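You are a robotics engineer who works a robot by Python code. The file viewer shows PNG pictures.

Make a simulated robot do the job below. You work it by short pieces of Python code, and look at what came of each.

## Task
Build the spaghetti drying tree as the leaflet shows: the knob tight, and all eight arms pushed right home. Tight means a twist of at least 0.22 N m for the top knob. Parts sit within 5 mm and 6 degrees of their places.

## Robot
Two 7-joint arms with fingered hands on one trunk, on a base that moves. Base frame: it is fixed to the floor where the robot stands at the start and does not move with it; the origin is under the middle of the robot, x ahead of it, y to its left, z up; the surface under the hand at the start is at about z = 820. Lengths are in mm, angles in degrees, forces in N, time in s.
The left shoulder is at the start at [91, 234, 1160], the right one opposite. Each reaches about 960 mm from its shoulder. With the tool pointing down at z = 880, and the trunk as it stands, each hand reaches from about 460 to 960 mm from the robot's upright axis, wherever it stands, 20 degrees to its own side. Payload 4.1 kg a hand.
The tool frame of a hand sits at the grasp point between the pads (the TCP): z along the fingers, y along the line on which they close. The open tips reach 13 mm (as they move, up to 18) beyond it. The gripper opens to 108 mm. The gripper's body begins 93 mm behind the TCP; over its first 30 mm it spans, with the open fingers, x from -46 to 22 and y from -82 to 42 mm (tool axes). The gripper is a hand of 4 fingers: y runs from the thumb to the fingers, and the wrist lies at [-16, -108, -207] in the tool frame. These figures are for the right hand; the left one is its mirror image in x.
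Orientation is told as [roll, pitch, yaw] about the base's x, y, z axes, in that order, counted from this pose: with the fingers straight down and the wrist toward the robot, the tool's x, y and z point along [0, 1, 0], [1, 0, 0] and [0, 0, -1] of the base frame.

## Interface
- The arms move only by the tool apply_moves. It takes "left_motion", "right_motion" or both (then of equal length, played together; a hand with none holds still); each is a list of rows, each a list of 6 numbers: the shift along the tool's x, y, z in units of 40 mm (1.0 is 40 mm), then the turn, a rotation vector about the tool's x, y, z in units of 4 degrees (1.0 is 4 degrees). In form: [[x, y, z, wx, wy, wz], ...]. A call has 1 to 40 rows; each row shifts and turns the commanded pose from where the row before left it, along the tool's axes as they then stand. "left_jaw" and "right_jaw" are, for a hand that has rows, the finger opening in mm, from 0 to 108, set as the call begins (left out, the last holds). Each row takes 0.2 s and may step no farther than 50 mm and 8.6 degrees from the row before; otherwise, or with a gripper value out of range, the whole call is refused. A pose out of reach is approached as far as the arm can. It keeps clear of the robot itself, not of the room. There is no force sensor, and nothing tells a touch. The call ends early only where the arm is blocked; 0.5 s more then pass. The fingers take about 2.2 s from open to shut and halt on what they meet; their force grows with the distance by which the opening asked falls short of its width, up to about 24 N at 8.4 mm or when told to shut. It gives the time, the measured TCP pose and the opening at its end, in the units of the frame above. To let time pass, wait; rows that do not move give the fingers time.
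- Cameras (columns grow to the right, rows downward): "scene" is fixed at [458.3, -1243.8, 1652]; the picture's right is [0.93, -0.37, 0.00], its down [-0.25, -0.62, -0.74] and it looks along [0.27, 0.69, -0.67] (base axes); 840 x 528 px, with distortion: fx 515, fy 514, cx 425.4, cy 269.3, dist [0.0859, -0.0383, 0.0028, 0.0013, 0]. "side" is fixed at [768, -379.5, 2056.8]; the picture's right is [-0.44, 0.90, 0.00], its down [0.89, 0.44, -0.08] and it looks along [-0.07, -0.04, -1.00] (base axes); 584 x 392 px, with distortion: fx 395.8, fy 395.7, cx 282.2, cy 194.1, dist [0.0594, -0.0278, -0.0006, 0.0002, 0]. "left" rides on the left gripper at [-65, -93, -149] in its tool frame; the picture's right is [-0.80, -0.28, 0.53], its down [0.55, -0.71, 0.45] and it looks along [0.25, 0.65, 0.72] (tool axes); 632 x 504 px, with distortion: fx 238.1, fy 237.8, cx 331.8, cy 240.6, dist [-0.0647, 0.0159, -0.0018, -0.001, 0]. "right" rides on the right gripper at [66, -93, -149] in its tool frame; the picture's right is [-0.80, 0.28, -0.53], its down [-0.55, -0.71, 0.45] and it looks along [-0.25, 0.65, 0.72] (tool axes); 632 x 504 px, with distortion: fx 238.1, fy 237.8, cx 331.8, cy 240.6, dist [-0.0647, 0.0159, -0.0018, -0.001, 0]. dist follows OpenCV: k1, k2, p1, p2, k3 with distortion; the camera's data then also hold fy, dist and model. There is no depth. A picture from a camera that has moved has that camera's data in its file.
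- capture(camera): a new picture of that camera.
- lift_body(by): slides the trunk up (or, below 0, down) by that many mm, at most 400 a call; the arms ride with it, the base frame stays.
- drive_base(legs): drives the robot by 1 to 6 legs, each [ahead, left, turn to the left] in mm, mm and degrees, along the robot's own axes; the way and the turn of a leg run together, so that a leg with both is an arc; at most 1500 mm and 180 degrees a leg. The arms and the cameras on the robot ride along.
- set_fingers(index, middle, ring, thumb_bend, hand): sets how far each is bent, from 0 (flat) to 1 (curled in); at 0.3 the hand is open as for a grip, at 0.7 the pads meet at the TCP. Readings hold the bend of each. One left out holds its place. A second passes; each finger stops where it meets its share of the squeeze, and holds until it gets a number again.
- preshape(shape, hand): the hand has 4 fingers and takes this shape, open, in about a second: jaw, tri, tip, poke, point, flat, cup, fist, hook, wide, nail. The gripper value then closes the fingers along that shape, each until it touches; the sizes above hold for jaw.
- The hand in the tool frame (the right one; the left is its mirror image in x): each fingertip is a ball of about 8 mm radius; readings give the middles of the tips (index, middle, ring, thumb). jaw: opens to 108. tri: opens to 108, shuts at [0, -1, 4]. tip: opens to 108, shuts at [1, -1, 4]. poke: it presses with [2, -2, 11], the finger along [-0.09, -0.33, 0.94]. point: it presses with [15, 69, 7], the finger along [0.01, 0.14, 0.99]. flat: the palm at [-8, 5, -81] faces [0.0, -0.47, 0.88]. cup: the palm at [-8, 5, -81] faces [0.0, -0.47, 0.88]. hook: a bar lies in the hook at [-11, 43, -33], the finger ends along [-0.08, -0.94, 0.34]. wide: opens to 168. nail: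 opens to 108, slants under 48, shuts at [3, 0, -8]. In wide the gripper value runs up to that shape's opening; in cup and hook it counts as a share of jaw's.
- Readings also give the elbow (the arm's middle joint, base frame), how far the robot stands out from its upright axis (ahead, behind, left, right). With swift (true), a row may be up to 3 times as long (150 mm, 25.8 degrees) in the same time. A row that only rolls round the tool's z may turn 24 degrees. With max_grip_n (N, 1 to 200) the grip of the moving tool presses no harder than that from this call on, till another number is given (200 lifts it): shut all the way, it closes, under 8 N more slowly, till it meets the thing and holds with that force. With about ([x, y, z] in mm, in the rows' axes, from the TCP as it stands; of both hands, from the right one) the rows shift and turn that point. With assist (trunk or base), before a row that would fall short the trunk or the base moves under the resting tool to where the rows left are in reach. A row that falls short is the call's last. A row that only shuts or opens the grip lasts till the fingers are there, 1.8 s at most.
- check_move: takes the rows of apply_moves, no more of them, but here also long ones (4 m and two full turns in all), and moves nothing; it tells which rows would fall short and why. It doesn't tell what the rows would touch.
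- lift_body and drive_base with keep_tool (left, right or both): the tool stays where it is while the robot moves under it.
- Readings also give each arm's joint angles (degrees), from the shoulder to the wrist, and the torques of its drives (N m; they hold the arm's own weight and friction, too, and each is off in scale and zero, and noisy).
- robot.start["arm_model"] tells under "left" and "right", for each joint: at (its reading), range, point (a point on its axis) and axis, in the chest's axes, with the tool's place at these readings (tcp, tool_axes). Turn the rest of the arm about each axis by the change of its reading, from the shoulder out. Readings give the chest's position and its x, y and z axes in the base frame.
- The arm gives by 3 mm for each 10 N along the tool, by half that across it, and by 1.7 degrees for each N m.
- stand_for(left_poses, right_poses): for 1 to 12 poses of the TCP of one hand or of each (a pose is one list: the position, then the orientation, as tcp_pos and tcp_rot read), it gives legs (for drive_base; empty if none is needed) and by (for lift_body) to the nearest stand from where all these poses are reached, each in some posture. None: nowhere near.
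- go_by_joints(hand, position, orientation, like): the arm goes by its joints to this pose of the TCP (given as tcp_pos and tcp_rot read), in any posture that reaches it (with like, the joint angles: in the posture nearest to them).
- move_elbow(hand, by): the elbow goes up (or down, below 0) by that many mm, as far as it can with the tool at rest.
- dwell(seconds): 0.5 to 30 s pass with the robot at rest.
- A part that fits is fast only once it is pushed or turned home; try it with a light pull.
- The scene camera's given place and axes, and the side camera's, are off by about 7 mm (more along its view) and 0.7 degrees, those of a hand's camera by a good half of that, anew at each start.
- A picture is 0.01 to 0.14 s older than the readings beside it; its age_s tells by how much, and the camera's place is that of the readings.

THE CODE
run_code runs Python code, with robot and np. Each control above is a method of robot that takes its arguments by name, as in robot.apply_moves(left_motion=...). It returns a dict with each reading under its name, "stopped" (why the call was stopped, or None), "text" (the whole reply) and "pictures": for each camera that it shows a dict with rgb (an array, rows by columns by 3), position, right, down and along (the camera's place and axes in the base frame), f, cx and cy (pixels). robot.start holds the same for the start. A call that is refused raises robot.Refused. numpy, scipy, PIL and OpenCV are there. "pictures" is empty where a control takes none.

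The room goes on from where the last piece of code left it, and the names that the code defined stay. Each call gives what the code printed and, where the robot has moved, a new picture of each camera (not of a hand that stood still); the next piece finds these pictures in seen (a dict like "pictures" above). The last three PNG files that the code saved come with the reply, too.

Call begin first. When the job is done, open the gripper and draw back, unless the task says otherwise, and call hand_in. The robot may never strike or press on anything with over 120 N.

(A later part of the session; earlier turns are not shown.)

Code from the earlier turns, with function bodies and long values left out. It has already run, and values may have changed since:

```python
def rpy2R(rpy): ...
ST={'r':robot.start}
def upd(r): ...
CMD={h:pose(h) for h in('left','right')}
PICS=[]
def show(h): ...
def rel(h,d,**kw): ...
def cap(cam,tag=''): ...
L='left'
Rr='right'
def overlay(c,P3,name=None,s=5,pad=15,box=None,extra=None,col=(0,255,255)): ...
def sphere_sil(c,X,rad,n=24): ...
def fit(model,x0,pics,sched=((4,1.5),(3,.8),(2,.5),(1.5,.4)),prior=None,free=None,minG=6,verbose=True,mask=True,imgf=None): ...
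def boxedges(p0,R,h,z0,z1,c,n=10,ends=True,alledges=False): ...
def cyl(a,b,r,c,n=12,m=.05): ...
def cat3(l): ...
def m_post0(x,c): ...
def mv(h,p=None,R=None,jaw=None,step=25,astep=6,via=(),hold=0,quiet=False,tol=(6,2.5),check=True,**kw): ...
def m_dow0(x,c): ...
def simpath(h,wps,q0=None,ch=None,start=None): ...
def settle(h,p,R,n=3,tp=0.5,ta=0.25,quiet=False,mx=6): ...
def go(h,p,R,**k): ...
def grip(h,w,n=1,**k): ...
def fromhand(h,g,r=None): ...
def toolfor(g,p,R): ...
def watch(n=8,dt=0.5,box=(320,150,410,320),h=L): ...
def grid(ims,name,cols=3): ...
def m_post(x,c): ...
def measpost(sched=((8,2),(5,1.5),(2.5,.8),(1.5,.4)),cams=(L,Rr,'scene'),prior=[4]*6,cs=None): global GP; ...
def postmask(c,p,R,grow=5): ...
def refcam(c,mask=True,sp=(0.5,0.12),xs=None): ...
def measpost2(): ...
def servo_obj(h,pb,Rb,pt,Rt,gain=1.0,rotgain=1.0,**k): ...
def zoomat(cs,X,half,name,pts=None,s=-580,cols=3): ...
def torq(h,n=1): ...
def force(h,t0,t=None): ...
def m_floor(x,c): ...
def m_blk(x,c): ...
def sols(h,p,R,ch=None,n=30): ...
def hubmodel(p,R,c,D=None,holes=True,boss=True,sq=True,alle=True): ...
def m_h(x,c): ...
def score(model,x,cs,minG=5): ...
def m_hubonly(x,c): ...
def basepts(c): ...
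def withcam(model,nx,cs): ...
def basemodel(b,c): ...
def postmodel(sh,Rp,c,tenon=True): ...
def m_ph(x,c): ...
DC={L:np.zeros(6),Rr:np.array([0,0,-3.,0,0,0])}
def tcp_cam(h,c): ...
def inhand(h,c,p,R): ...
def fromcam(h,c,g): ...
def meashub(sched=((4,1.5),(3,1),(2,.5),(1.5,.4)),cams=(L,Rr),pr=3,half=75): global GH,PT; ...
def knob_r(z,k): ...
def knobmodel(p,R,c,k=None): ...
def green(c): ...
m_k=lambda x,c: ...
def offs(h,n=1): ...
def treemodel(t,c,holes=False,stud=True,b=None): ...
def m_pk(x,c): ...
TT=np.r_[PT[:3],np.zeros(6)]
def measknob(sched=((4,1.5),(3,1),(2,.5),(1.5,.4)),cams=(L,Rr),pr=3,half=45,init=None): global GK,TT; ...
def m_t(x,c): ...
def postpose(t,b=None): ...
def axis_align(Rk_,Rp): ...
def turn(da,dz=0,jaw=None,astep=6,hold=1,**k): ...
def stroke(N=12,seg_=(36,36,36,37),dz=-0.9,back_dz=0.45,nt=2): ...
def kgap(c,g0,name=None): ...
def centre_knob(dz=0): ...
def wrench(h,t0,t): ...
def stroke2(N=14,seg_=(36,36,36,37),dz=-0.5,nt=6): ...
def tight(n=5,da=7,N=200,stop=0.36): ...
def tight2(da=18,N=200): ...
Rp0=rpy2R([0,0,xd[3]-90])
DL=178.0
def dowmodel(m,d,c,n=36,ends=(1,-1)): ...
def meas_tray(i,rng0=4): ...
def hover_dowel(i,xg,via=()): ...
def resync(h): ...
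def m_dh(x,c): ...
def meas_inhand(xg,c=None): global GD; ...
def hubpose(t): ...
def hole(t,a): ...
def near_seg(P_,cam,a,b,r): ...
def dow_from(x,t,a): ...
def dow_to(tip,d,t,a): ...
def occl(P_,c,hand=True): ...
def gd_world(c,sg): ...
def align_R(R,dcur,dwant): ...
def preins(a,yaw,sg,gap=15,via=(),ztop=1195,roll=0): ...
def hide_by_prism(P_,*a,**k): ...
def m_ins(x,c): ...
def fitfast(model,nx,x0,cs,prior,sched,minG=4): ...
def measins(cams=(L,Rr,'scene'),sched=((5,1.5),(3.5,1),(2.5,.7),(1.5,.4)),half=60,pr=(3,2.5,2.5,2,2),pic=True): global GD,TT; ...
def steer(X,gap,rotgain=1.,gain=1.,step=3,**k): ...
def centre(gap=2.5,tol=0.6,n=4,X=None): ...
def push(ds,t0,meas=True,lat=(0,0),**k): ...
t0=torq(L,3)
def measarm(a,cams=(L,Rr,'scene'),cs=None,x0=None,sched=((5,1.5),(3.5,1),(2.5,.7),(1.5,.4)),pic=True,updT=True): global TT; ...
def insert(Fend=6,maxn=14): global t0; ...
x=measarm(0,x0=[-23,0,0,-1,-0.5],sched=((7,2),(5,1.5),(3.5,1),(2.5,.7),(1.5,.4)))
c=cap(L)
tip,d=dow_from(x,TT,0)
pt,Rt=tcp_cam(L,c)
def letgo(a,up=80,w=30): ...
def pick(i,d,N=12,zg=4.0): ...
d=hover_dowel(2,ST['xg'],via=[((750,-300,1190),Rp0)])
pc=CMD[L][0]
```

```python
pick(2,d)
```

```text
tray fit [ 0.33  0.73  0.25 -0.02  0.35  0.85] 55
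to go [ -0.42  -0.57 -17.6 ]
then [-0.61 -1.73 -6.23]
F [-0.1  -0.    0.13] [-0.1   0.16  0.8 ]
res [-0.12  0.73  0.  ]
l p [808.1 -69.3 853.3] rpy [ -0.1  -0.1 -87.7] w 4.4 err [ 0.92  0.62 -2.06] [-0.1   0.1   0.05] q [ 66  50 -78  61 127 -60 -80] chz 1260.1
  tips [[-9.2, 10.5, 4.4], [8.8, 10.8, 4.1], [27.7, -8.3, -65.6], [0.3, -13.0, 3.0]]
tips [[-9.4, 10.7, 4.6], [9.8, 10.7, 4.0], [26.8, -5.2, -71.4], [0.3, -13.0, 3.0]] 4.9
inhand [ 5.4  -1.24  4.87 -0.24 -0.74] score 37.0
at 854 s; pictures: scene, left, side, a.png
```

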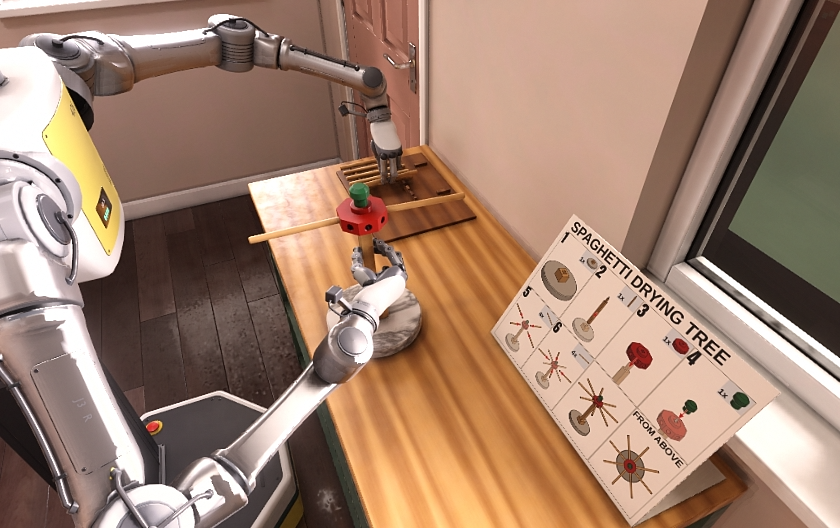

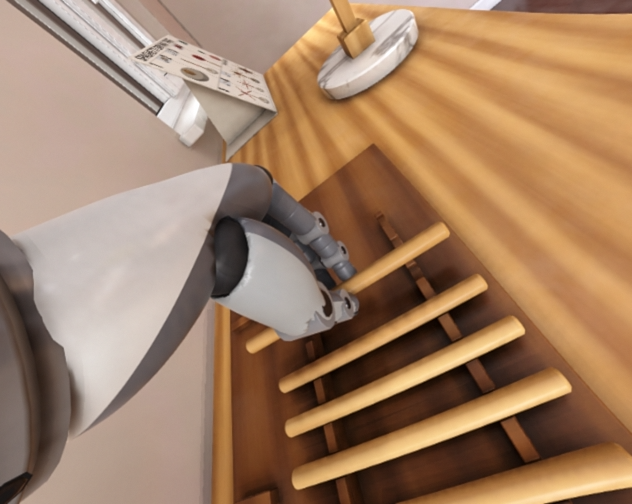

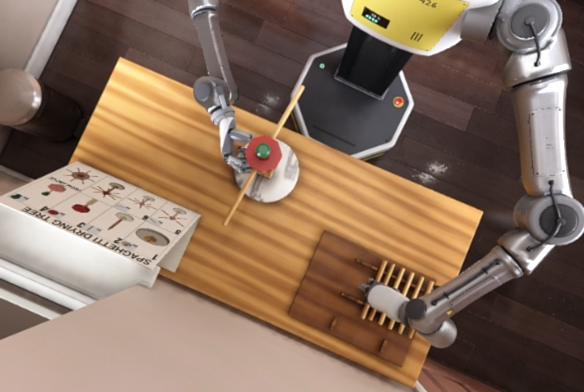

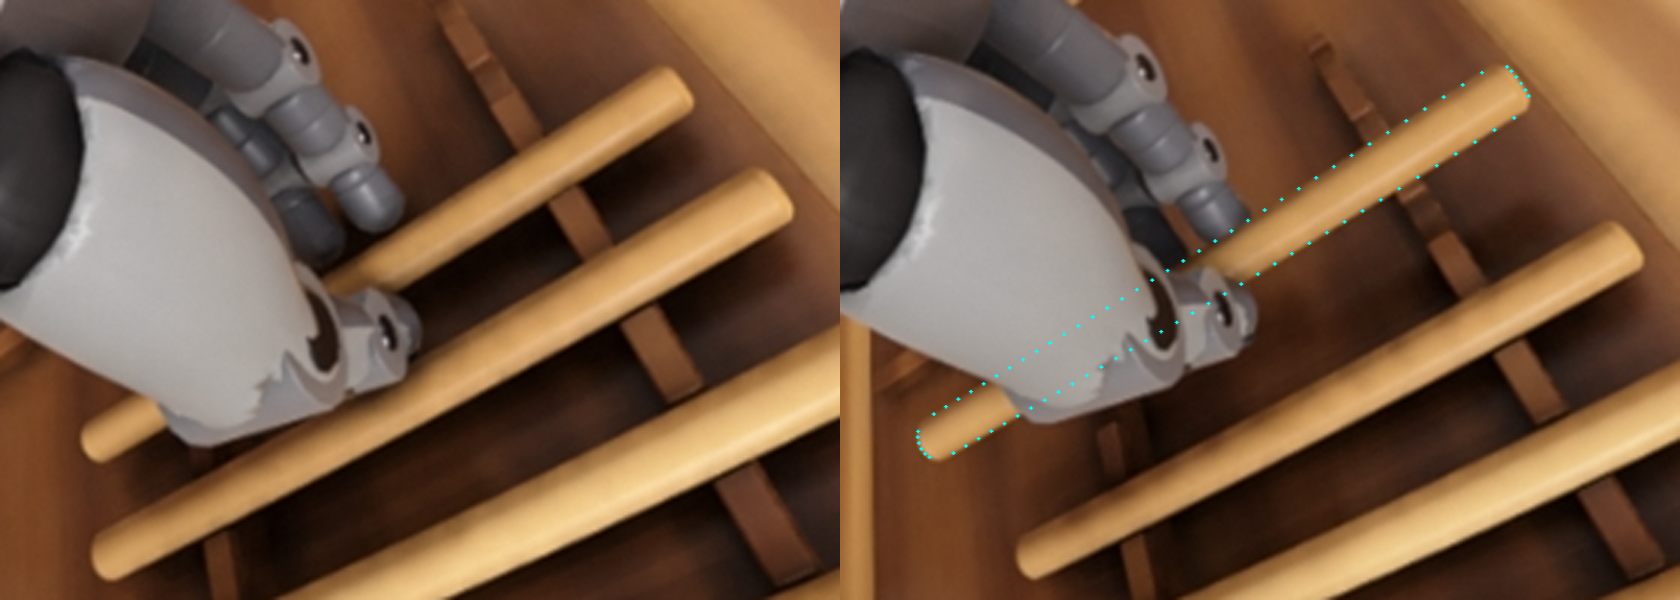

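```python
preins(90,0,-1,gap=15,ztop=1150,via=[((680,-290,1150),rpy2R([0,0,-30])),((640,-330,1150),rpy2R([0,0,-3]))])
X=measins()
```

```text
l p [ 637.2 -364.1 1105.2] rpy [-1.3  0.  -1.4] w 5.0 err [ 0.22  0.66 -1.76] [0.08 0.   0.16] q [ 110   45 -101  135   59  -74  121] chz 1262.0
dowel [17.3   1.06  1.44 -0.45 -0.31] sd 1.62 | tree [-0.92 -0.86 -0.67] | inhand [ 7.68 -2.18  4.3   0.23 -0.21] [173, 111, 91]
at 864 s; pictures: scene, left, side, a.png
```

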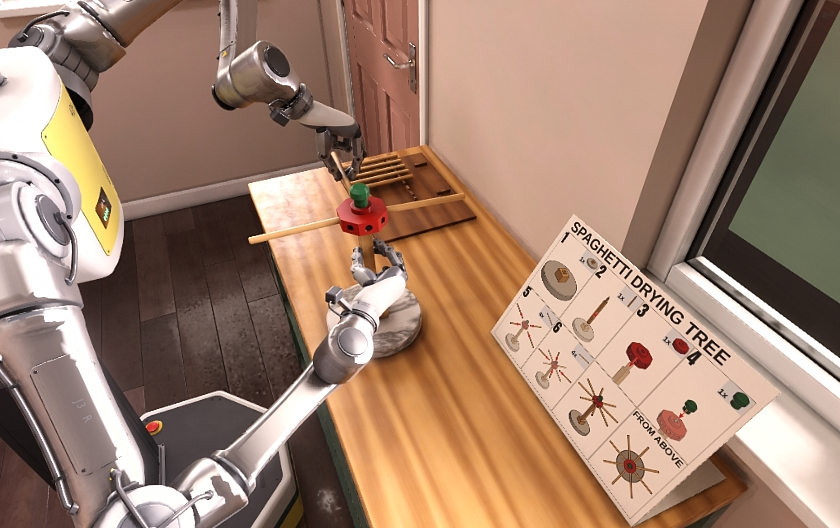

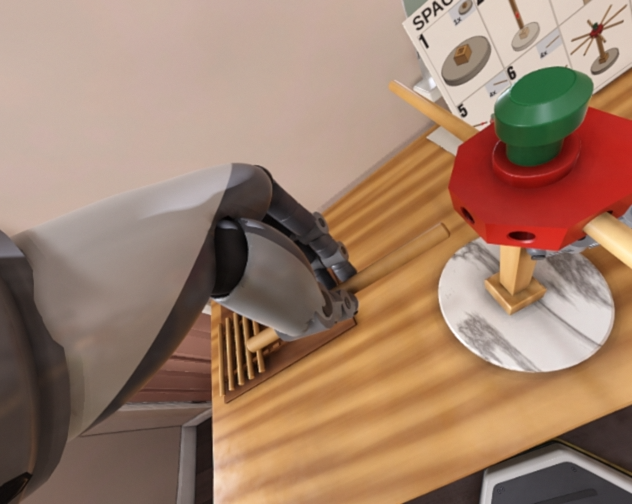

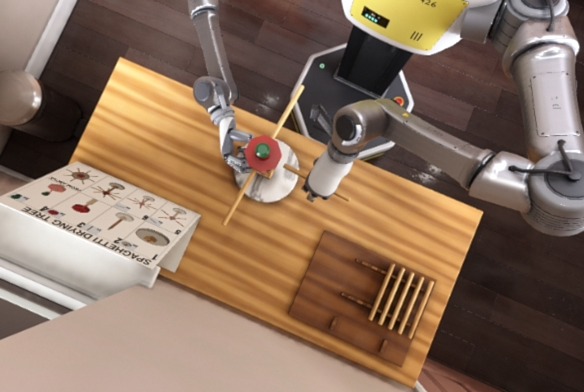

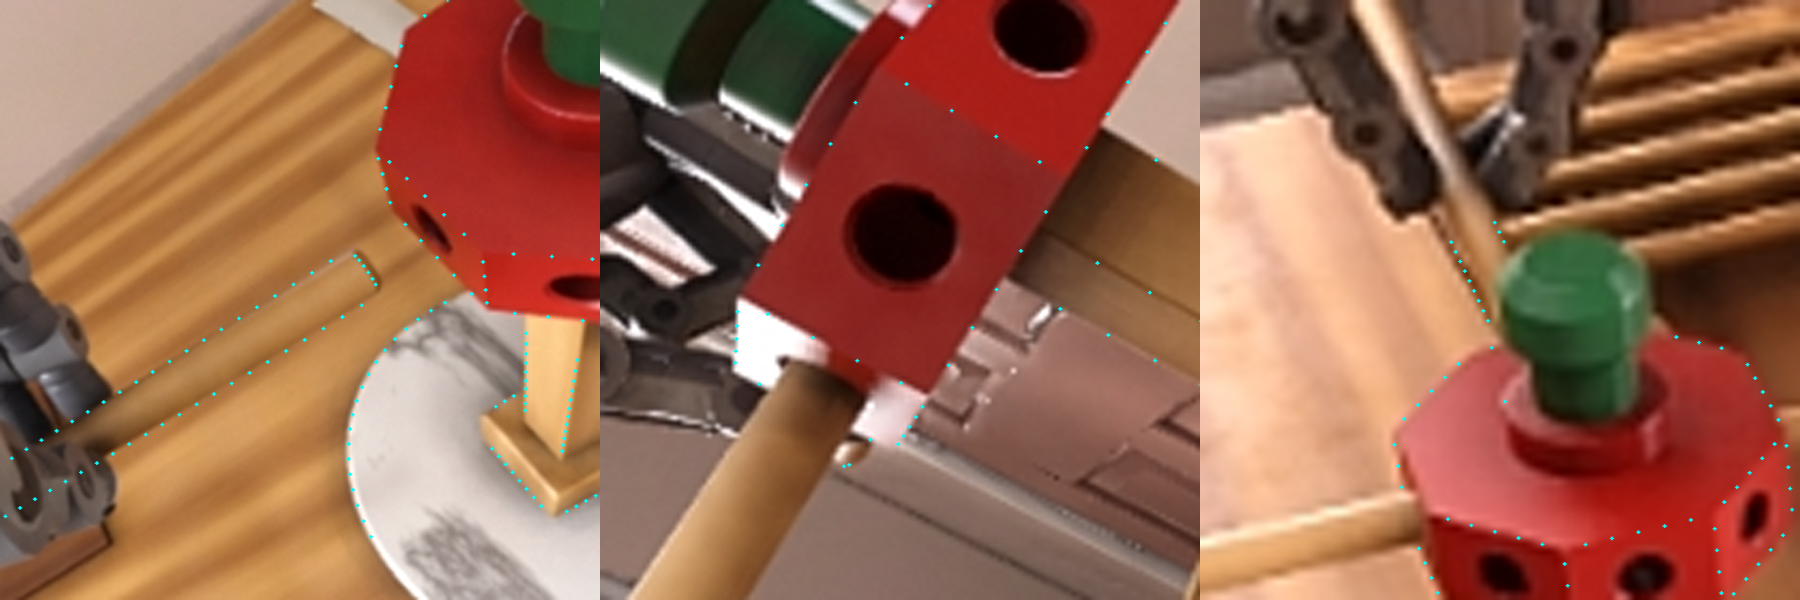

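```python
X=measins(cams=(L,Rr,'scene','side'),pic=False);m,x=ST['mx'];cs=ST['cs'];tip,d=dow_from(X,TT,90);print(ST['sd'][:5])
ST['novis']=True
zoomat([cs[2],cs[3]],tip+d*80,110,'a.png',pts=lambda c:(lambda o:o[0][o[2]])(m(x,c)),s=-850)
ST['novis']=False
zoomat([cs[2],cs[3]],tip+d*80,110,'b.png',pts=lambda c:np.array([[0,0,1e5]]),s=-850)
```

```text
dowel [15.46 -0.14 -0.55 -0.03  0.67] sd 0.87 | tree [-0.88 -0.75 -0.6 ] | inhand [ 5.68 -1.83  4.76 -0.08 -1.24] [173, 114, 86, 105]
[0.23 0.47 0.87 0.27 0.41]
at 865 s; pictures: scene, side, a.png, b.png
```

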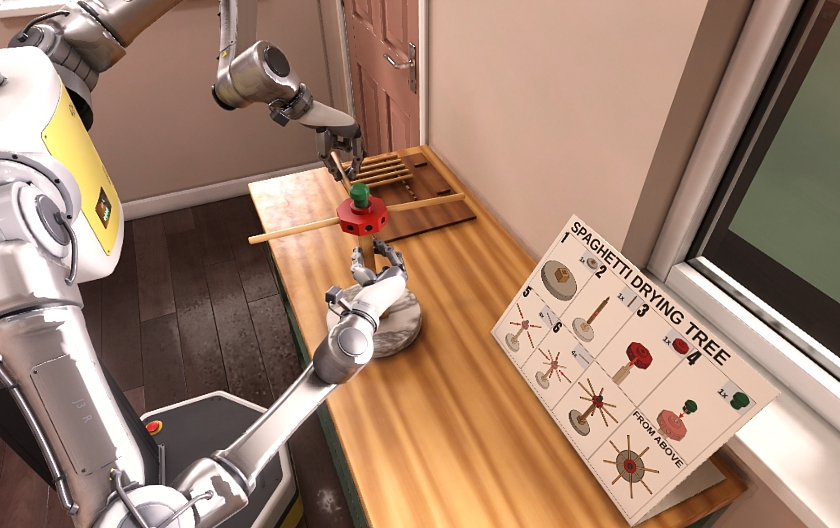

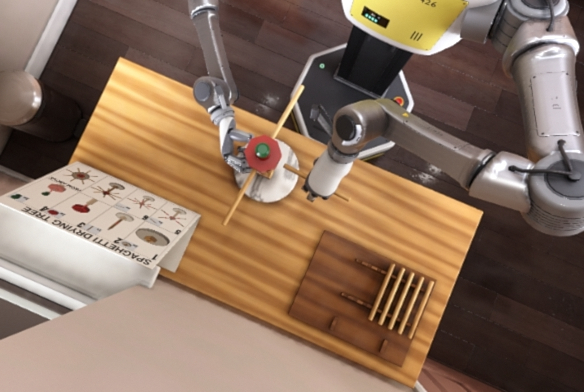

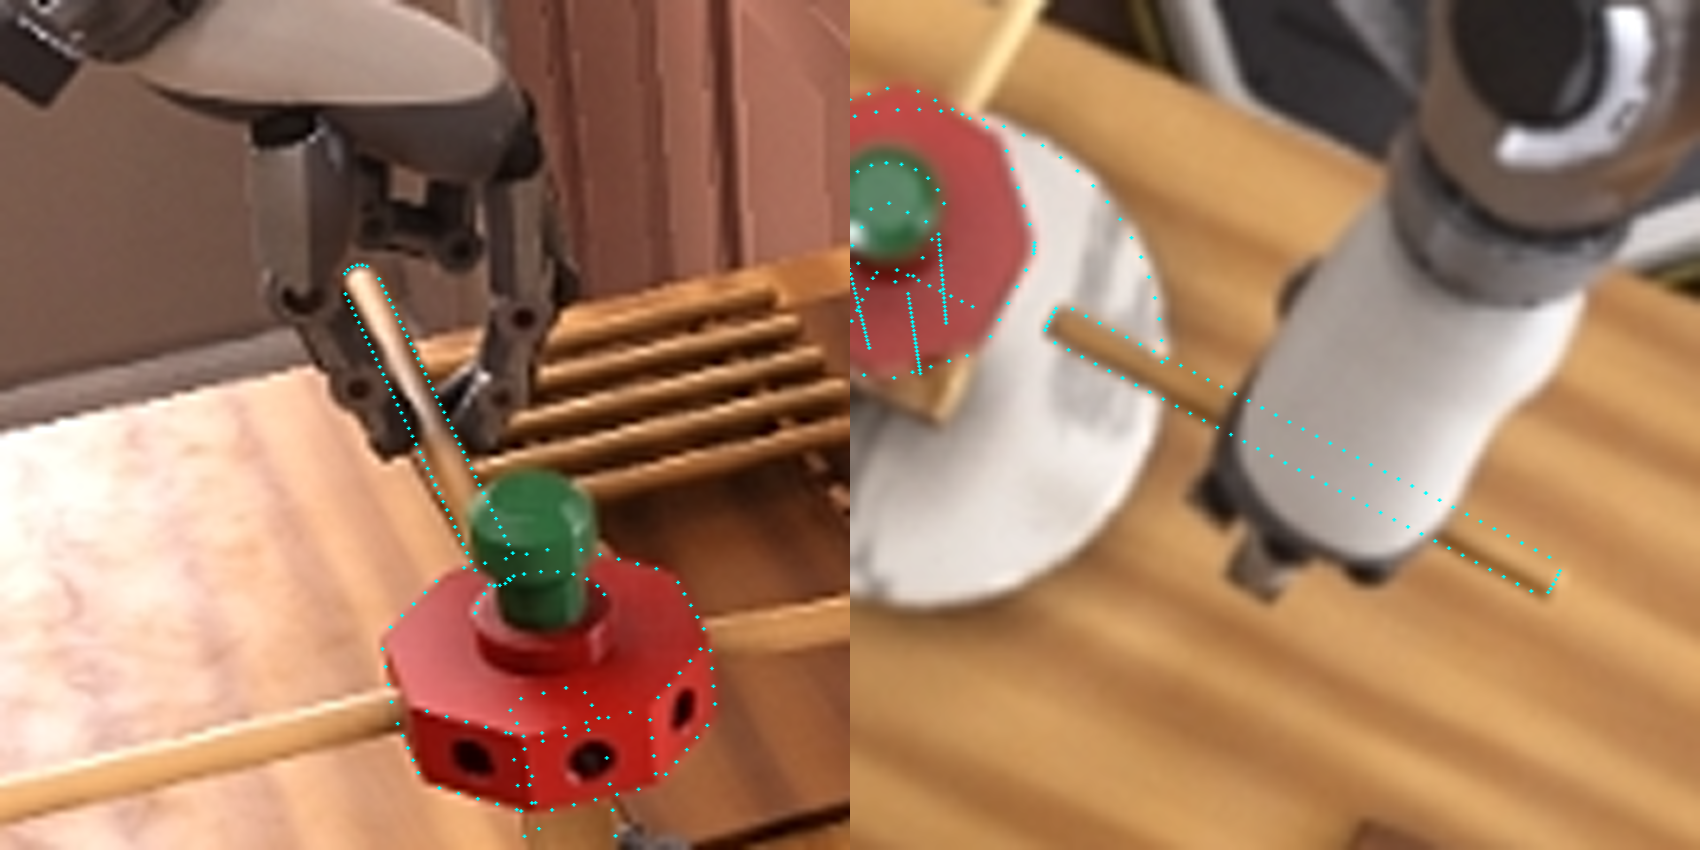

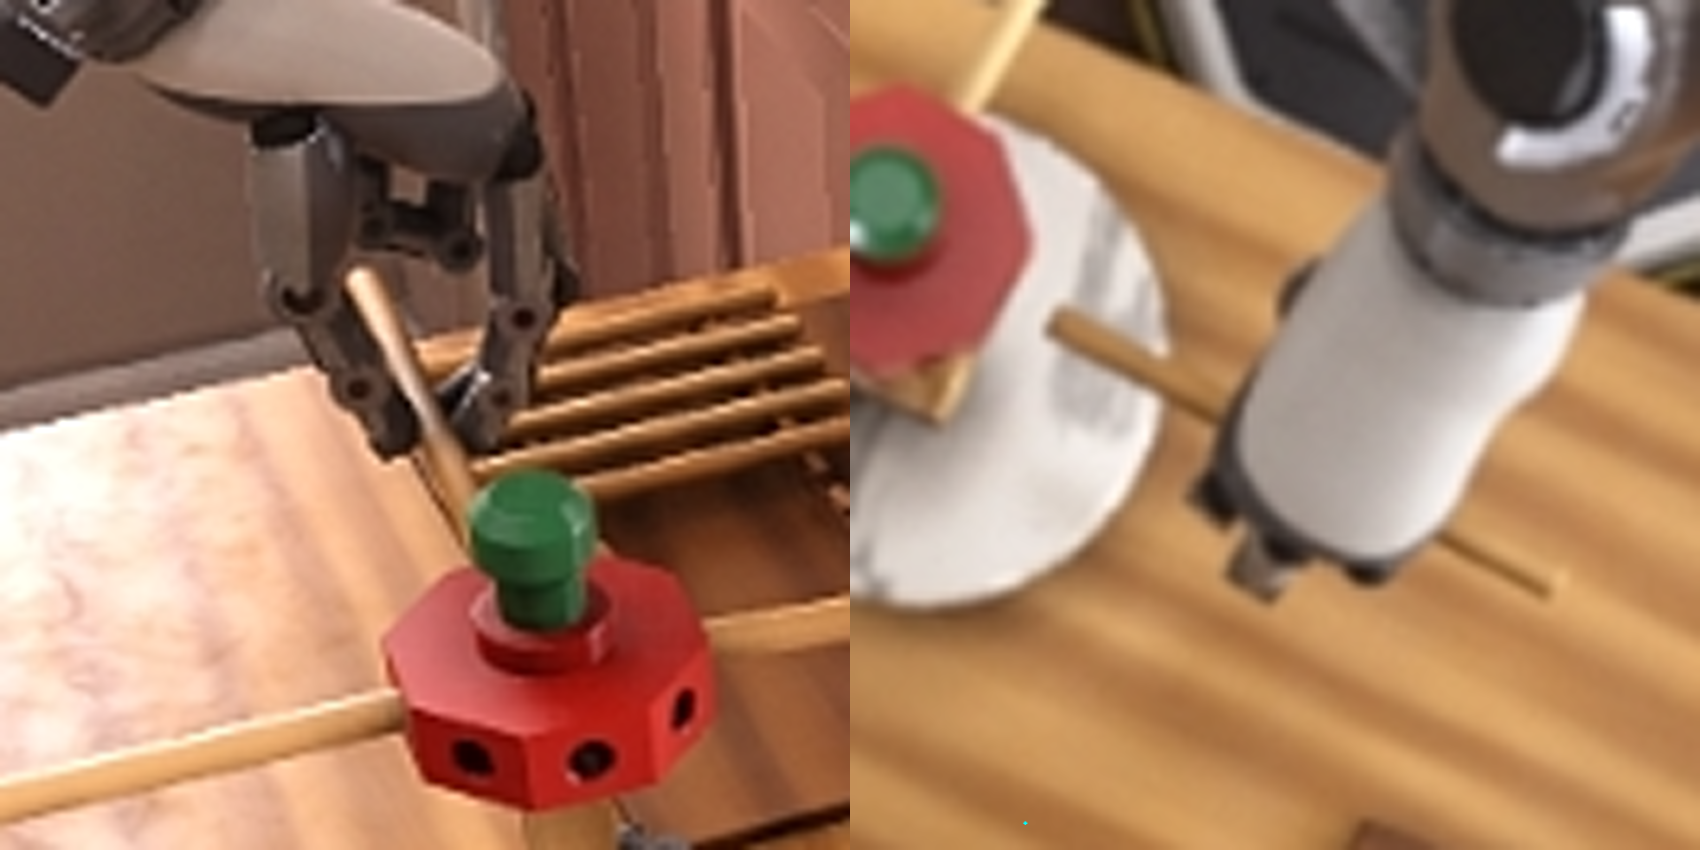

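```python
_measins=measins
def measins(cams=None,**k): return _measins(cams=cams or ST.get('cams',(L,Rr,'scene')),**k)
ST['cams']=(L,Rr,'scene','side')
steer(X,7,rotgain=0); X=measins(); X=centre(n=3)
```

```text
dowel [ 7.87 -0.57 -2.2   0.34  2.23] sd 0.90 | tree [-0.84 -0.7  -0.34] | inhand [ 7.16 -1.91  5.11 -0.62 -2.85] [180, 113, 85, 101]
dowel [ 2.42 -0.44 -1.8   0.66  3.04] sd 0.86 | tree [-0.82 -0.71 -0.21] | inhand [ 6.78 -1.92  4.59 -0.94 -3.65] [170, 114, 83, 107]
dowel [2.76 0.92 2.39 0.15 2.05] sd 0.86 | tree [-0.76 -0.71 -0.05] | inhand [ 6.96 -2.33  4.1  -0.45 -2.69] [168, 113, 85, 112]
dowel [ 2.03 -1.02 -0.17  0.68  2.4 ] sd 0.86 | tree [-0.76 -0.71  0.03] | inhand [ 6.88 -2.54  3.62 -0.91 -3.05] [169, 113, 81, 112]
at 872 s; pictures: scene, left, side, a.png
```

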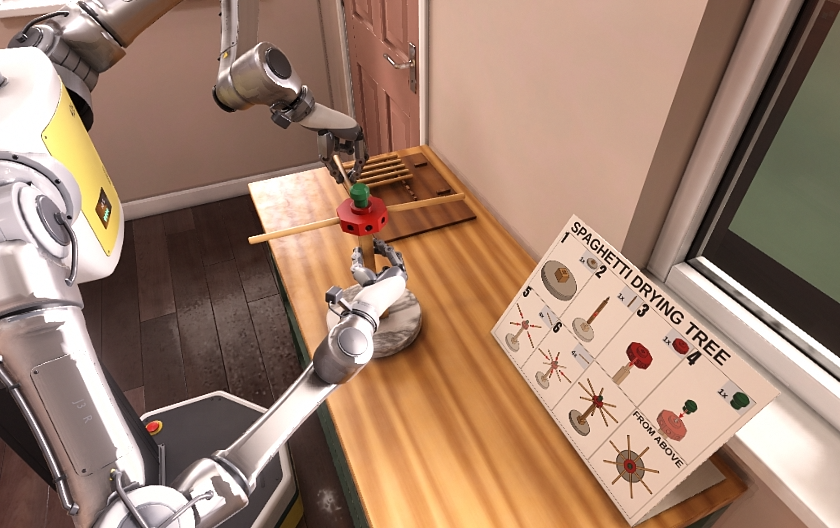

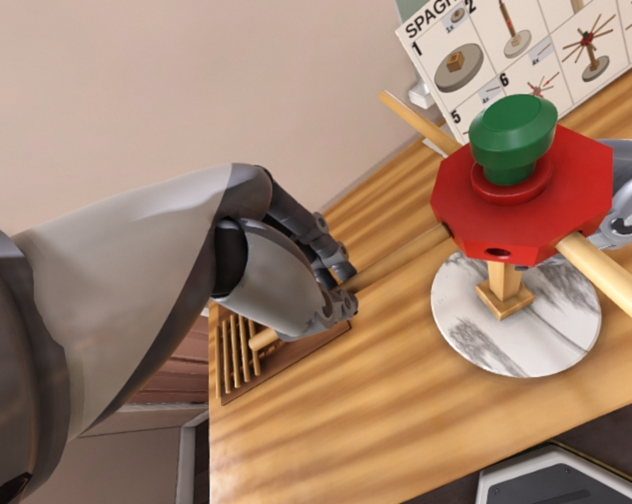

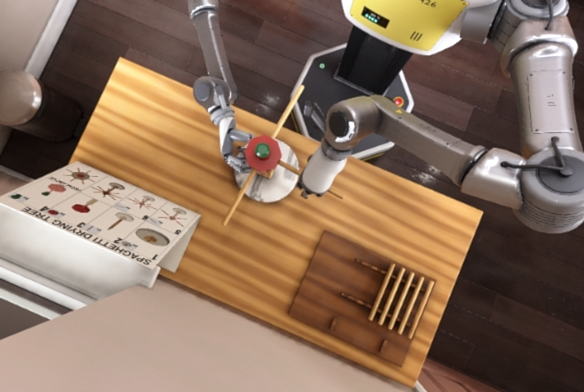

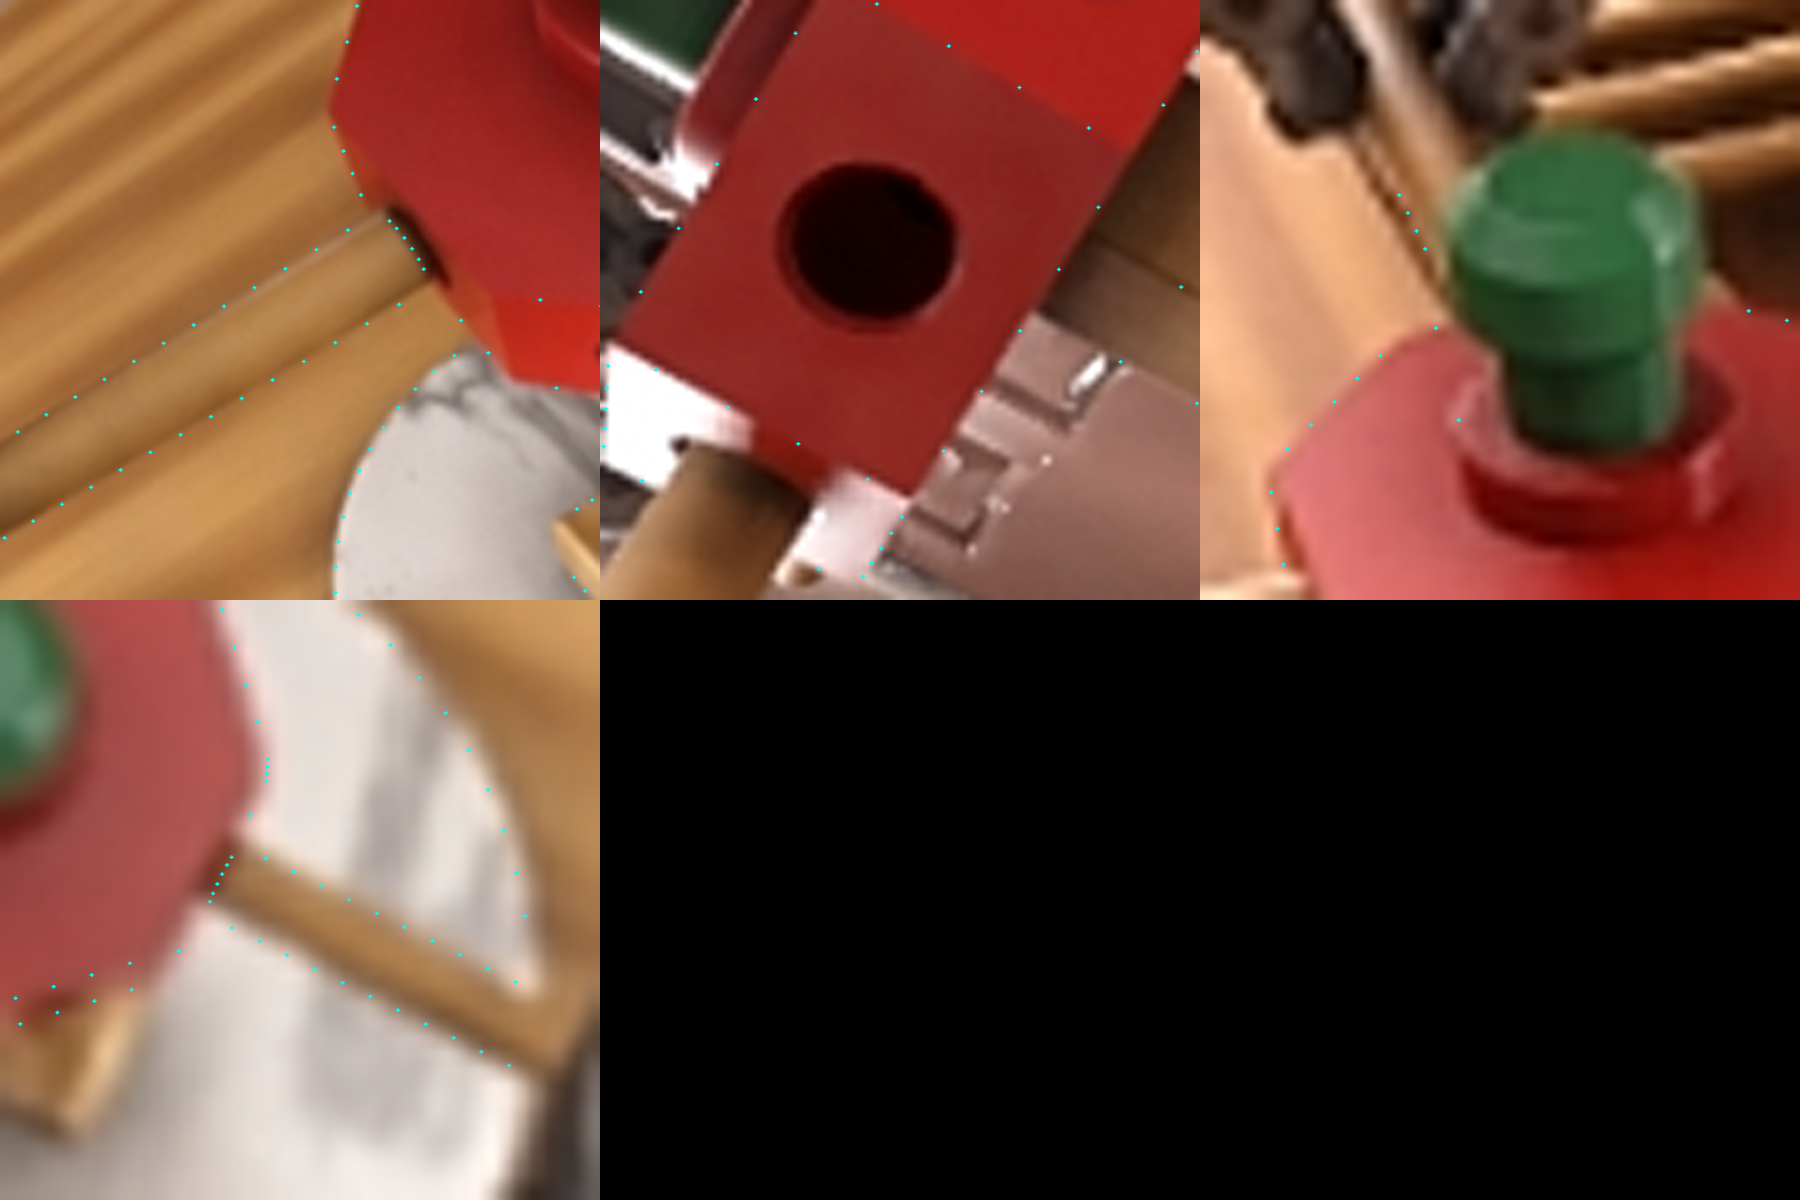

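```python
_occl=occl
def occl(P_,c,hand=True): return _occl(P_,c,hand and c['cam'] not in ST.get('nohand',()))
ST['nohand']=('scene',)
for k in range(3): X=measins(pic=False);print(ST['sd'][:5])
m,x=ST['mx'];cs=ST['cs'];tip,d=dow_from(X,TT,90)
zoomat([cs[0],cs[2]],tip+d*80,110,'a.png',pts=lambda c:(lambda o:o[0][o[2]])(m(x,c)),s=-850)
ih=[p for p in PICS if p.get('tag')=='inhand'][-1]
grid([overlay(ih,np.array([[0,0,1e5]]),s=4,box=(235,200,460,365)),overlay(cs[0],np.array([[0,0,1e5]]),s=4,box=(235,200,460,365))],'b.png')
```

```text
dowel [ 2.04 -0.8   0.31  0.71  2.23] sd 0.85 | tree [-0.84 -0.71  0.23] | inhand [ 6.91 -2.89  3.5  -1.01 -2.82] [169, 112, 114, 108]
[0.24 0.46 0.85 0.26 0.39]
dowel [ 2.06 -0.72  0.46  0.67  2.16] sd 0.84 | tree [-0.85 -0.71  0.36] | inhand [ 6.88 -2.86  3.46 -0.97 -2.74] [169, 112, 114, 109]
[0.24 0.46 0.84 0.26 0.38]
dowel [ 2.07 -0.69  0.43  0.67  2.17] sd 0.85 | tree [-0.84 -0.72  0.49] | inhand [ 6.94 -2.9   3.42 -0.98 -2.77] [169, 112, 116, 108]
[0.23 0.46 0.85 0.26 0.38]
at 874 s; pictures: scene, side, a.png, b.png
```

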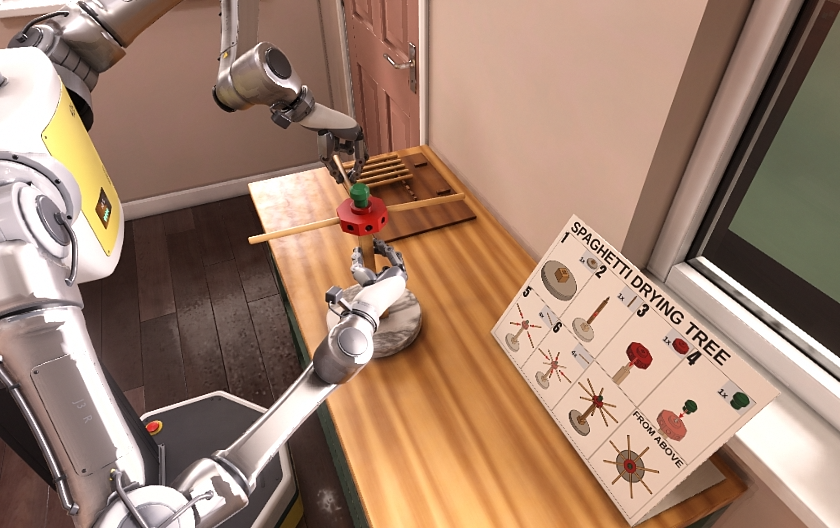

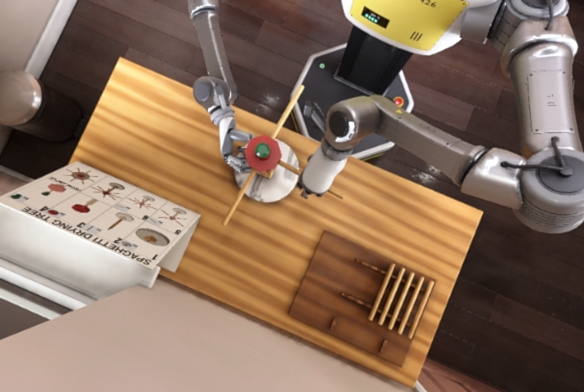

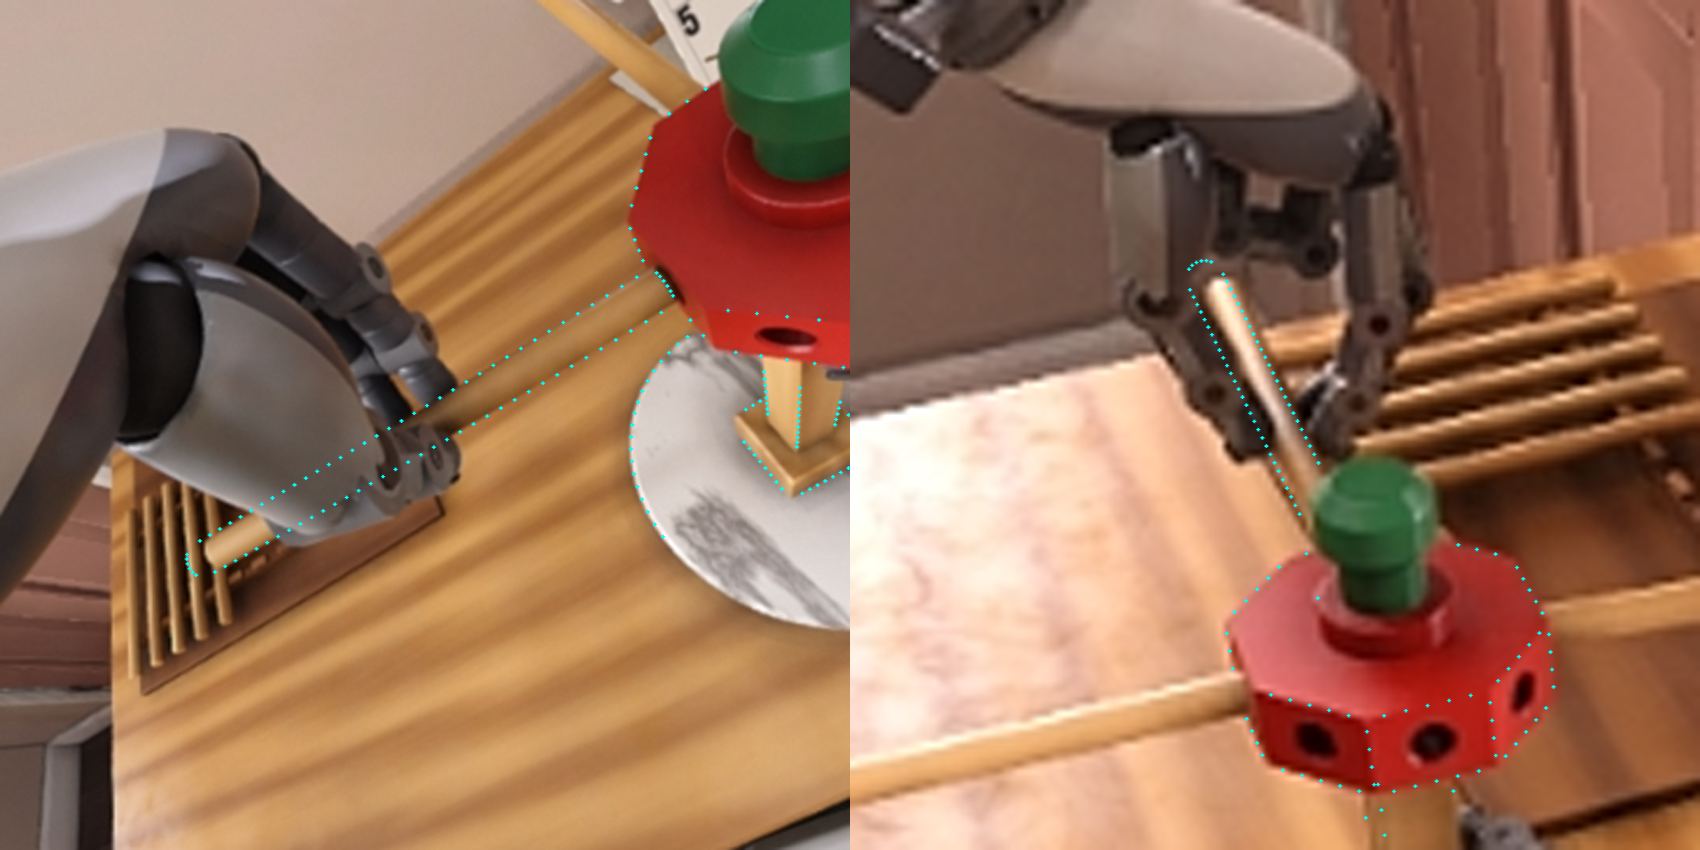

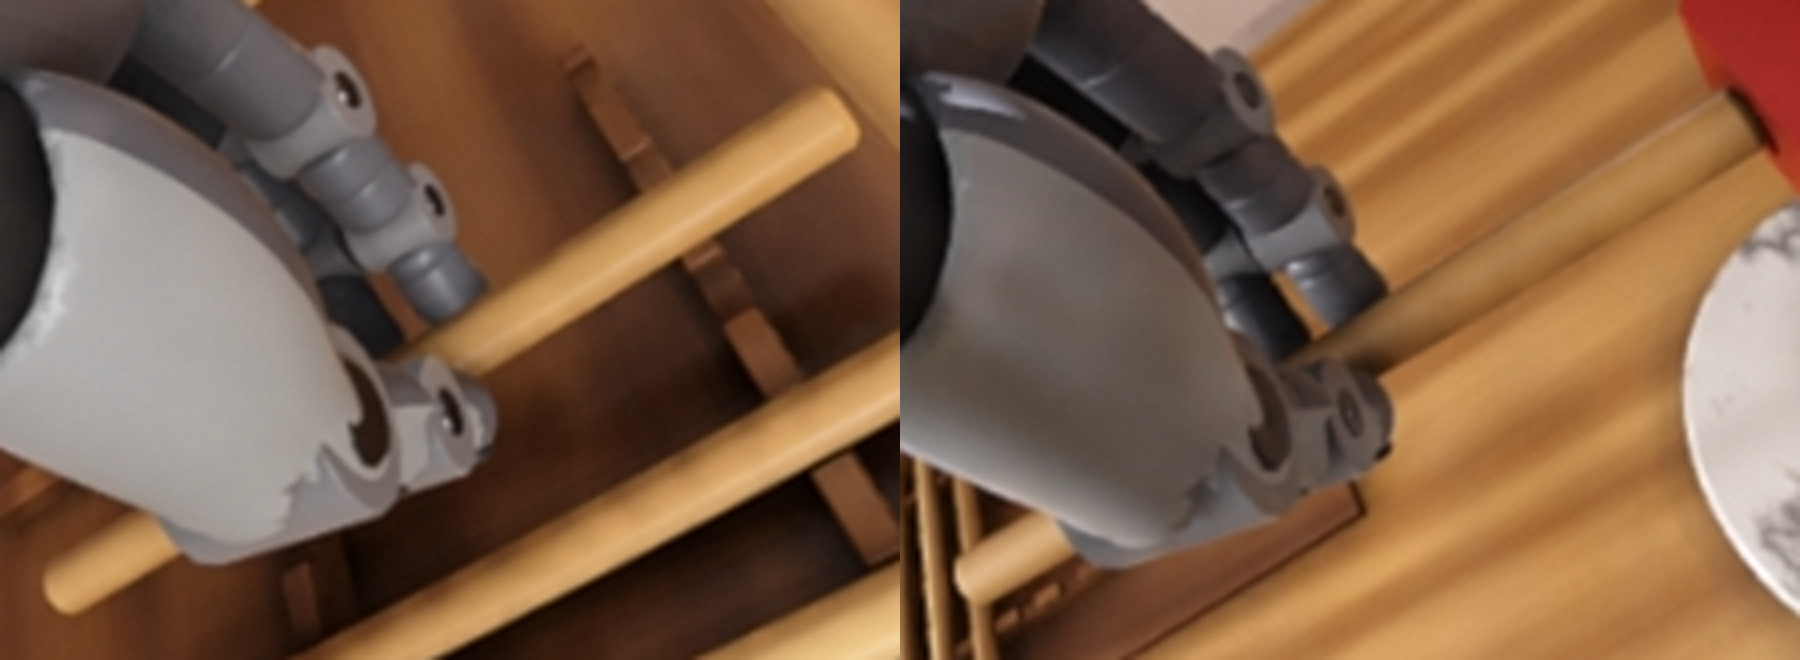

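```python
TT[2]=0.;TT[8]=-1.4 if False else TT[8]
print(TT)
def refit(cs,starts,sched=((3.5,1),(2.5,.7),(1.5,.4))):
    a=ST['a'];sg=ST['sg'];cams=[c['cam'] for c in cs];res=[]
    global GD
    g0=GD.copy()
    for g in starts:
        GD=np.array(g,float);tip,d=gd_world(cs[0],sg);tip=tip+DC[L][:3]
        x0=np.r_[dow_to(tip,d,TT,a),TT[:3],0,0,0,TT[6:9],np.concatenate([DC[k] for k in cams])]
        prior=[3,2.5,2.5,2,2]+[.7,.7,.7,.3,.3,.3,.3,.3,.4]+sum([[2,2,2,.15,.15,.15] if k in(L,Rr) else [3,3,3,.1,.1,.1] for k in cams],[])
        x,m=fitfast(m_ins,14,x0,cs,prior,sched);s=score(m,x,cs)
        tip,d=dow_from(x[:5],x[5:14],a);pt,Rt=tcp_cam(L,cs[0]);dl=Rt.T@(-sg*d);g=np.r_[Rt.T@(tip+d*DL/2-x[14:17]-pt),np.degrees(np.arctan(dl[1:]/dl[0]))]
        print(x[:5],'gd',g,'score %.1f'%s,x[7]+x[13]);res.append((s,x,m,g))
    GD=g0
    return max(res,key=lambda r:r[0])
s,x,m,g=refit(cs,[[5.4,-1.24,4.87,-.24,p] for p in(-0.7,0.7,2)]+[[4,-1.24,4.87,.5,1]])
tip,d=dow_from(x[:5],TT,90)
zoomat([cs[0],cs[2]],tip+d*80,110,'a.png',pts=lambda c:(lambda o:o[0][o[2]])(m(x,c)),s=-850)
```

```text
[-0.84 -0.72  0.    0.08 -0.09 -0.03  0.13 -0.19 -2.07]
[ 2.06 -0.06  1.71 -0.88 -1.01] gd [ 7.03 -1.02  7.14  0.62  0.39] score 383.2 -1.5730420864790016
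[ 2.14  0.2   2.2  -0.95 -1.23] gd [ 7.11 -1.16  6.92  0.7   0.59] score 383.9 -1.581478404667391
[ 2.2   0.44  2.75 -1.07 -1.42] gd [ 7.12 -1.2   6.68  0.87  0.77] score 385.4 -1.6223975074897883
[ 2.16  0.34  2.47 -1.03 -1.33] gd [ 7.11 -1.15  6.81  0.81  0.68] score 384.7 -1.60725354863937
at 874 s; pictures: a.png
```

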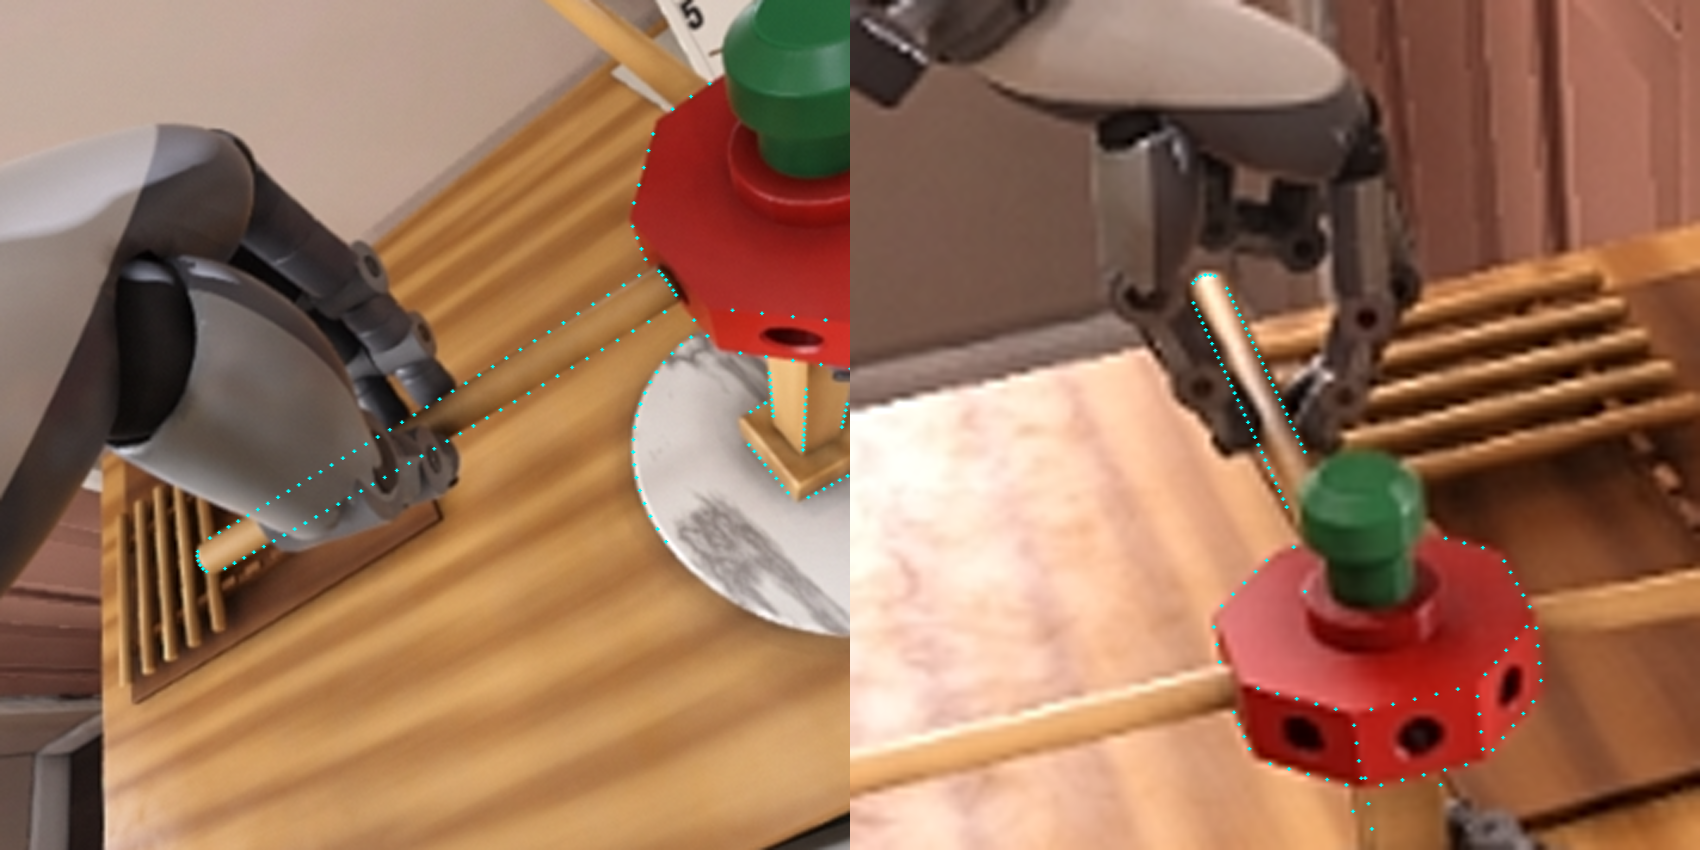

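```python
GD=g.copy();TT=x[5:14].copy();print(ST['r']['left_fingertips'])
steer(x[:5],2.5,rotgain=0,gain=0.8); X=measins(half=35,sched=((3.5,1),(2.5,.7),(1.5,.4)))
```

```text
[[-9.1, 10.3, 4.6], [9.6, 10.9, 5.4], [26.8, -5.2, -71.4], [0.3, -13.0, 3.0]]
dowel [ 2.4   1.43  0.37 -1.64 -1.25] sd 0.90 | tree [-0.87 -0.69  0.66] | inhand [ 6.84 -1.15  6.88  1.31  0.61] [170, 115, 124, 106]
at 875 s; pictures: scene, side, a.png
```

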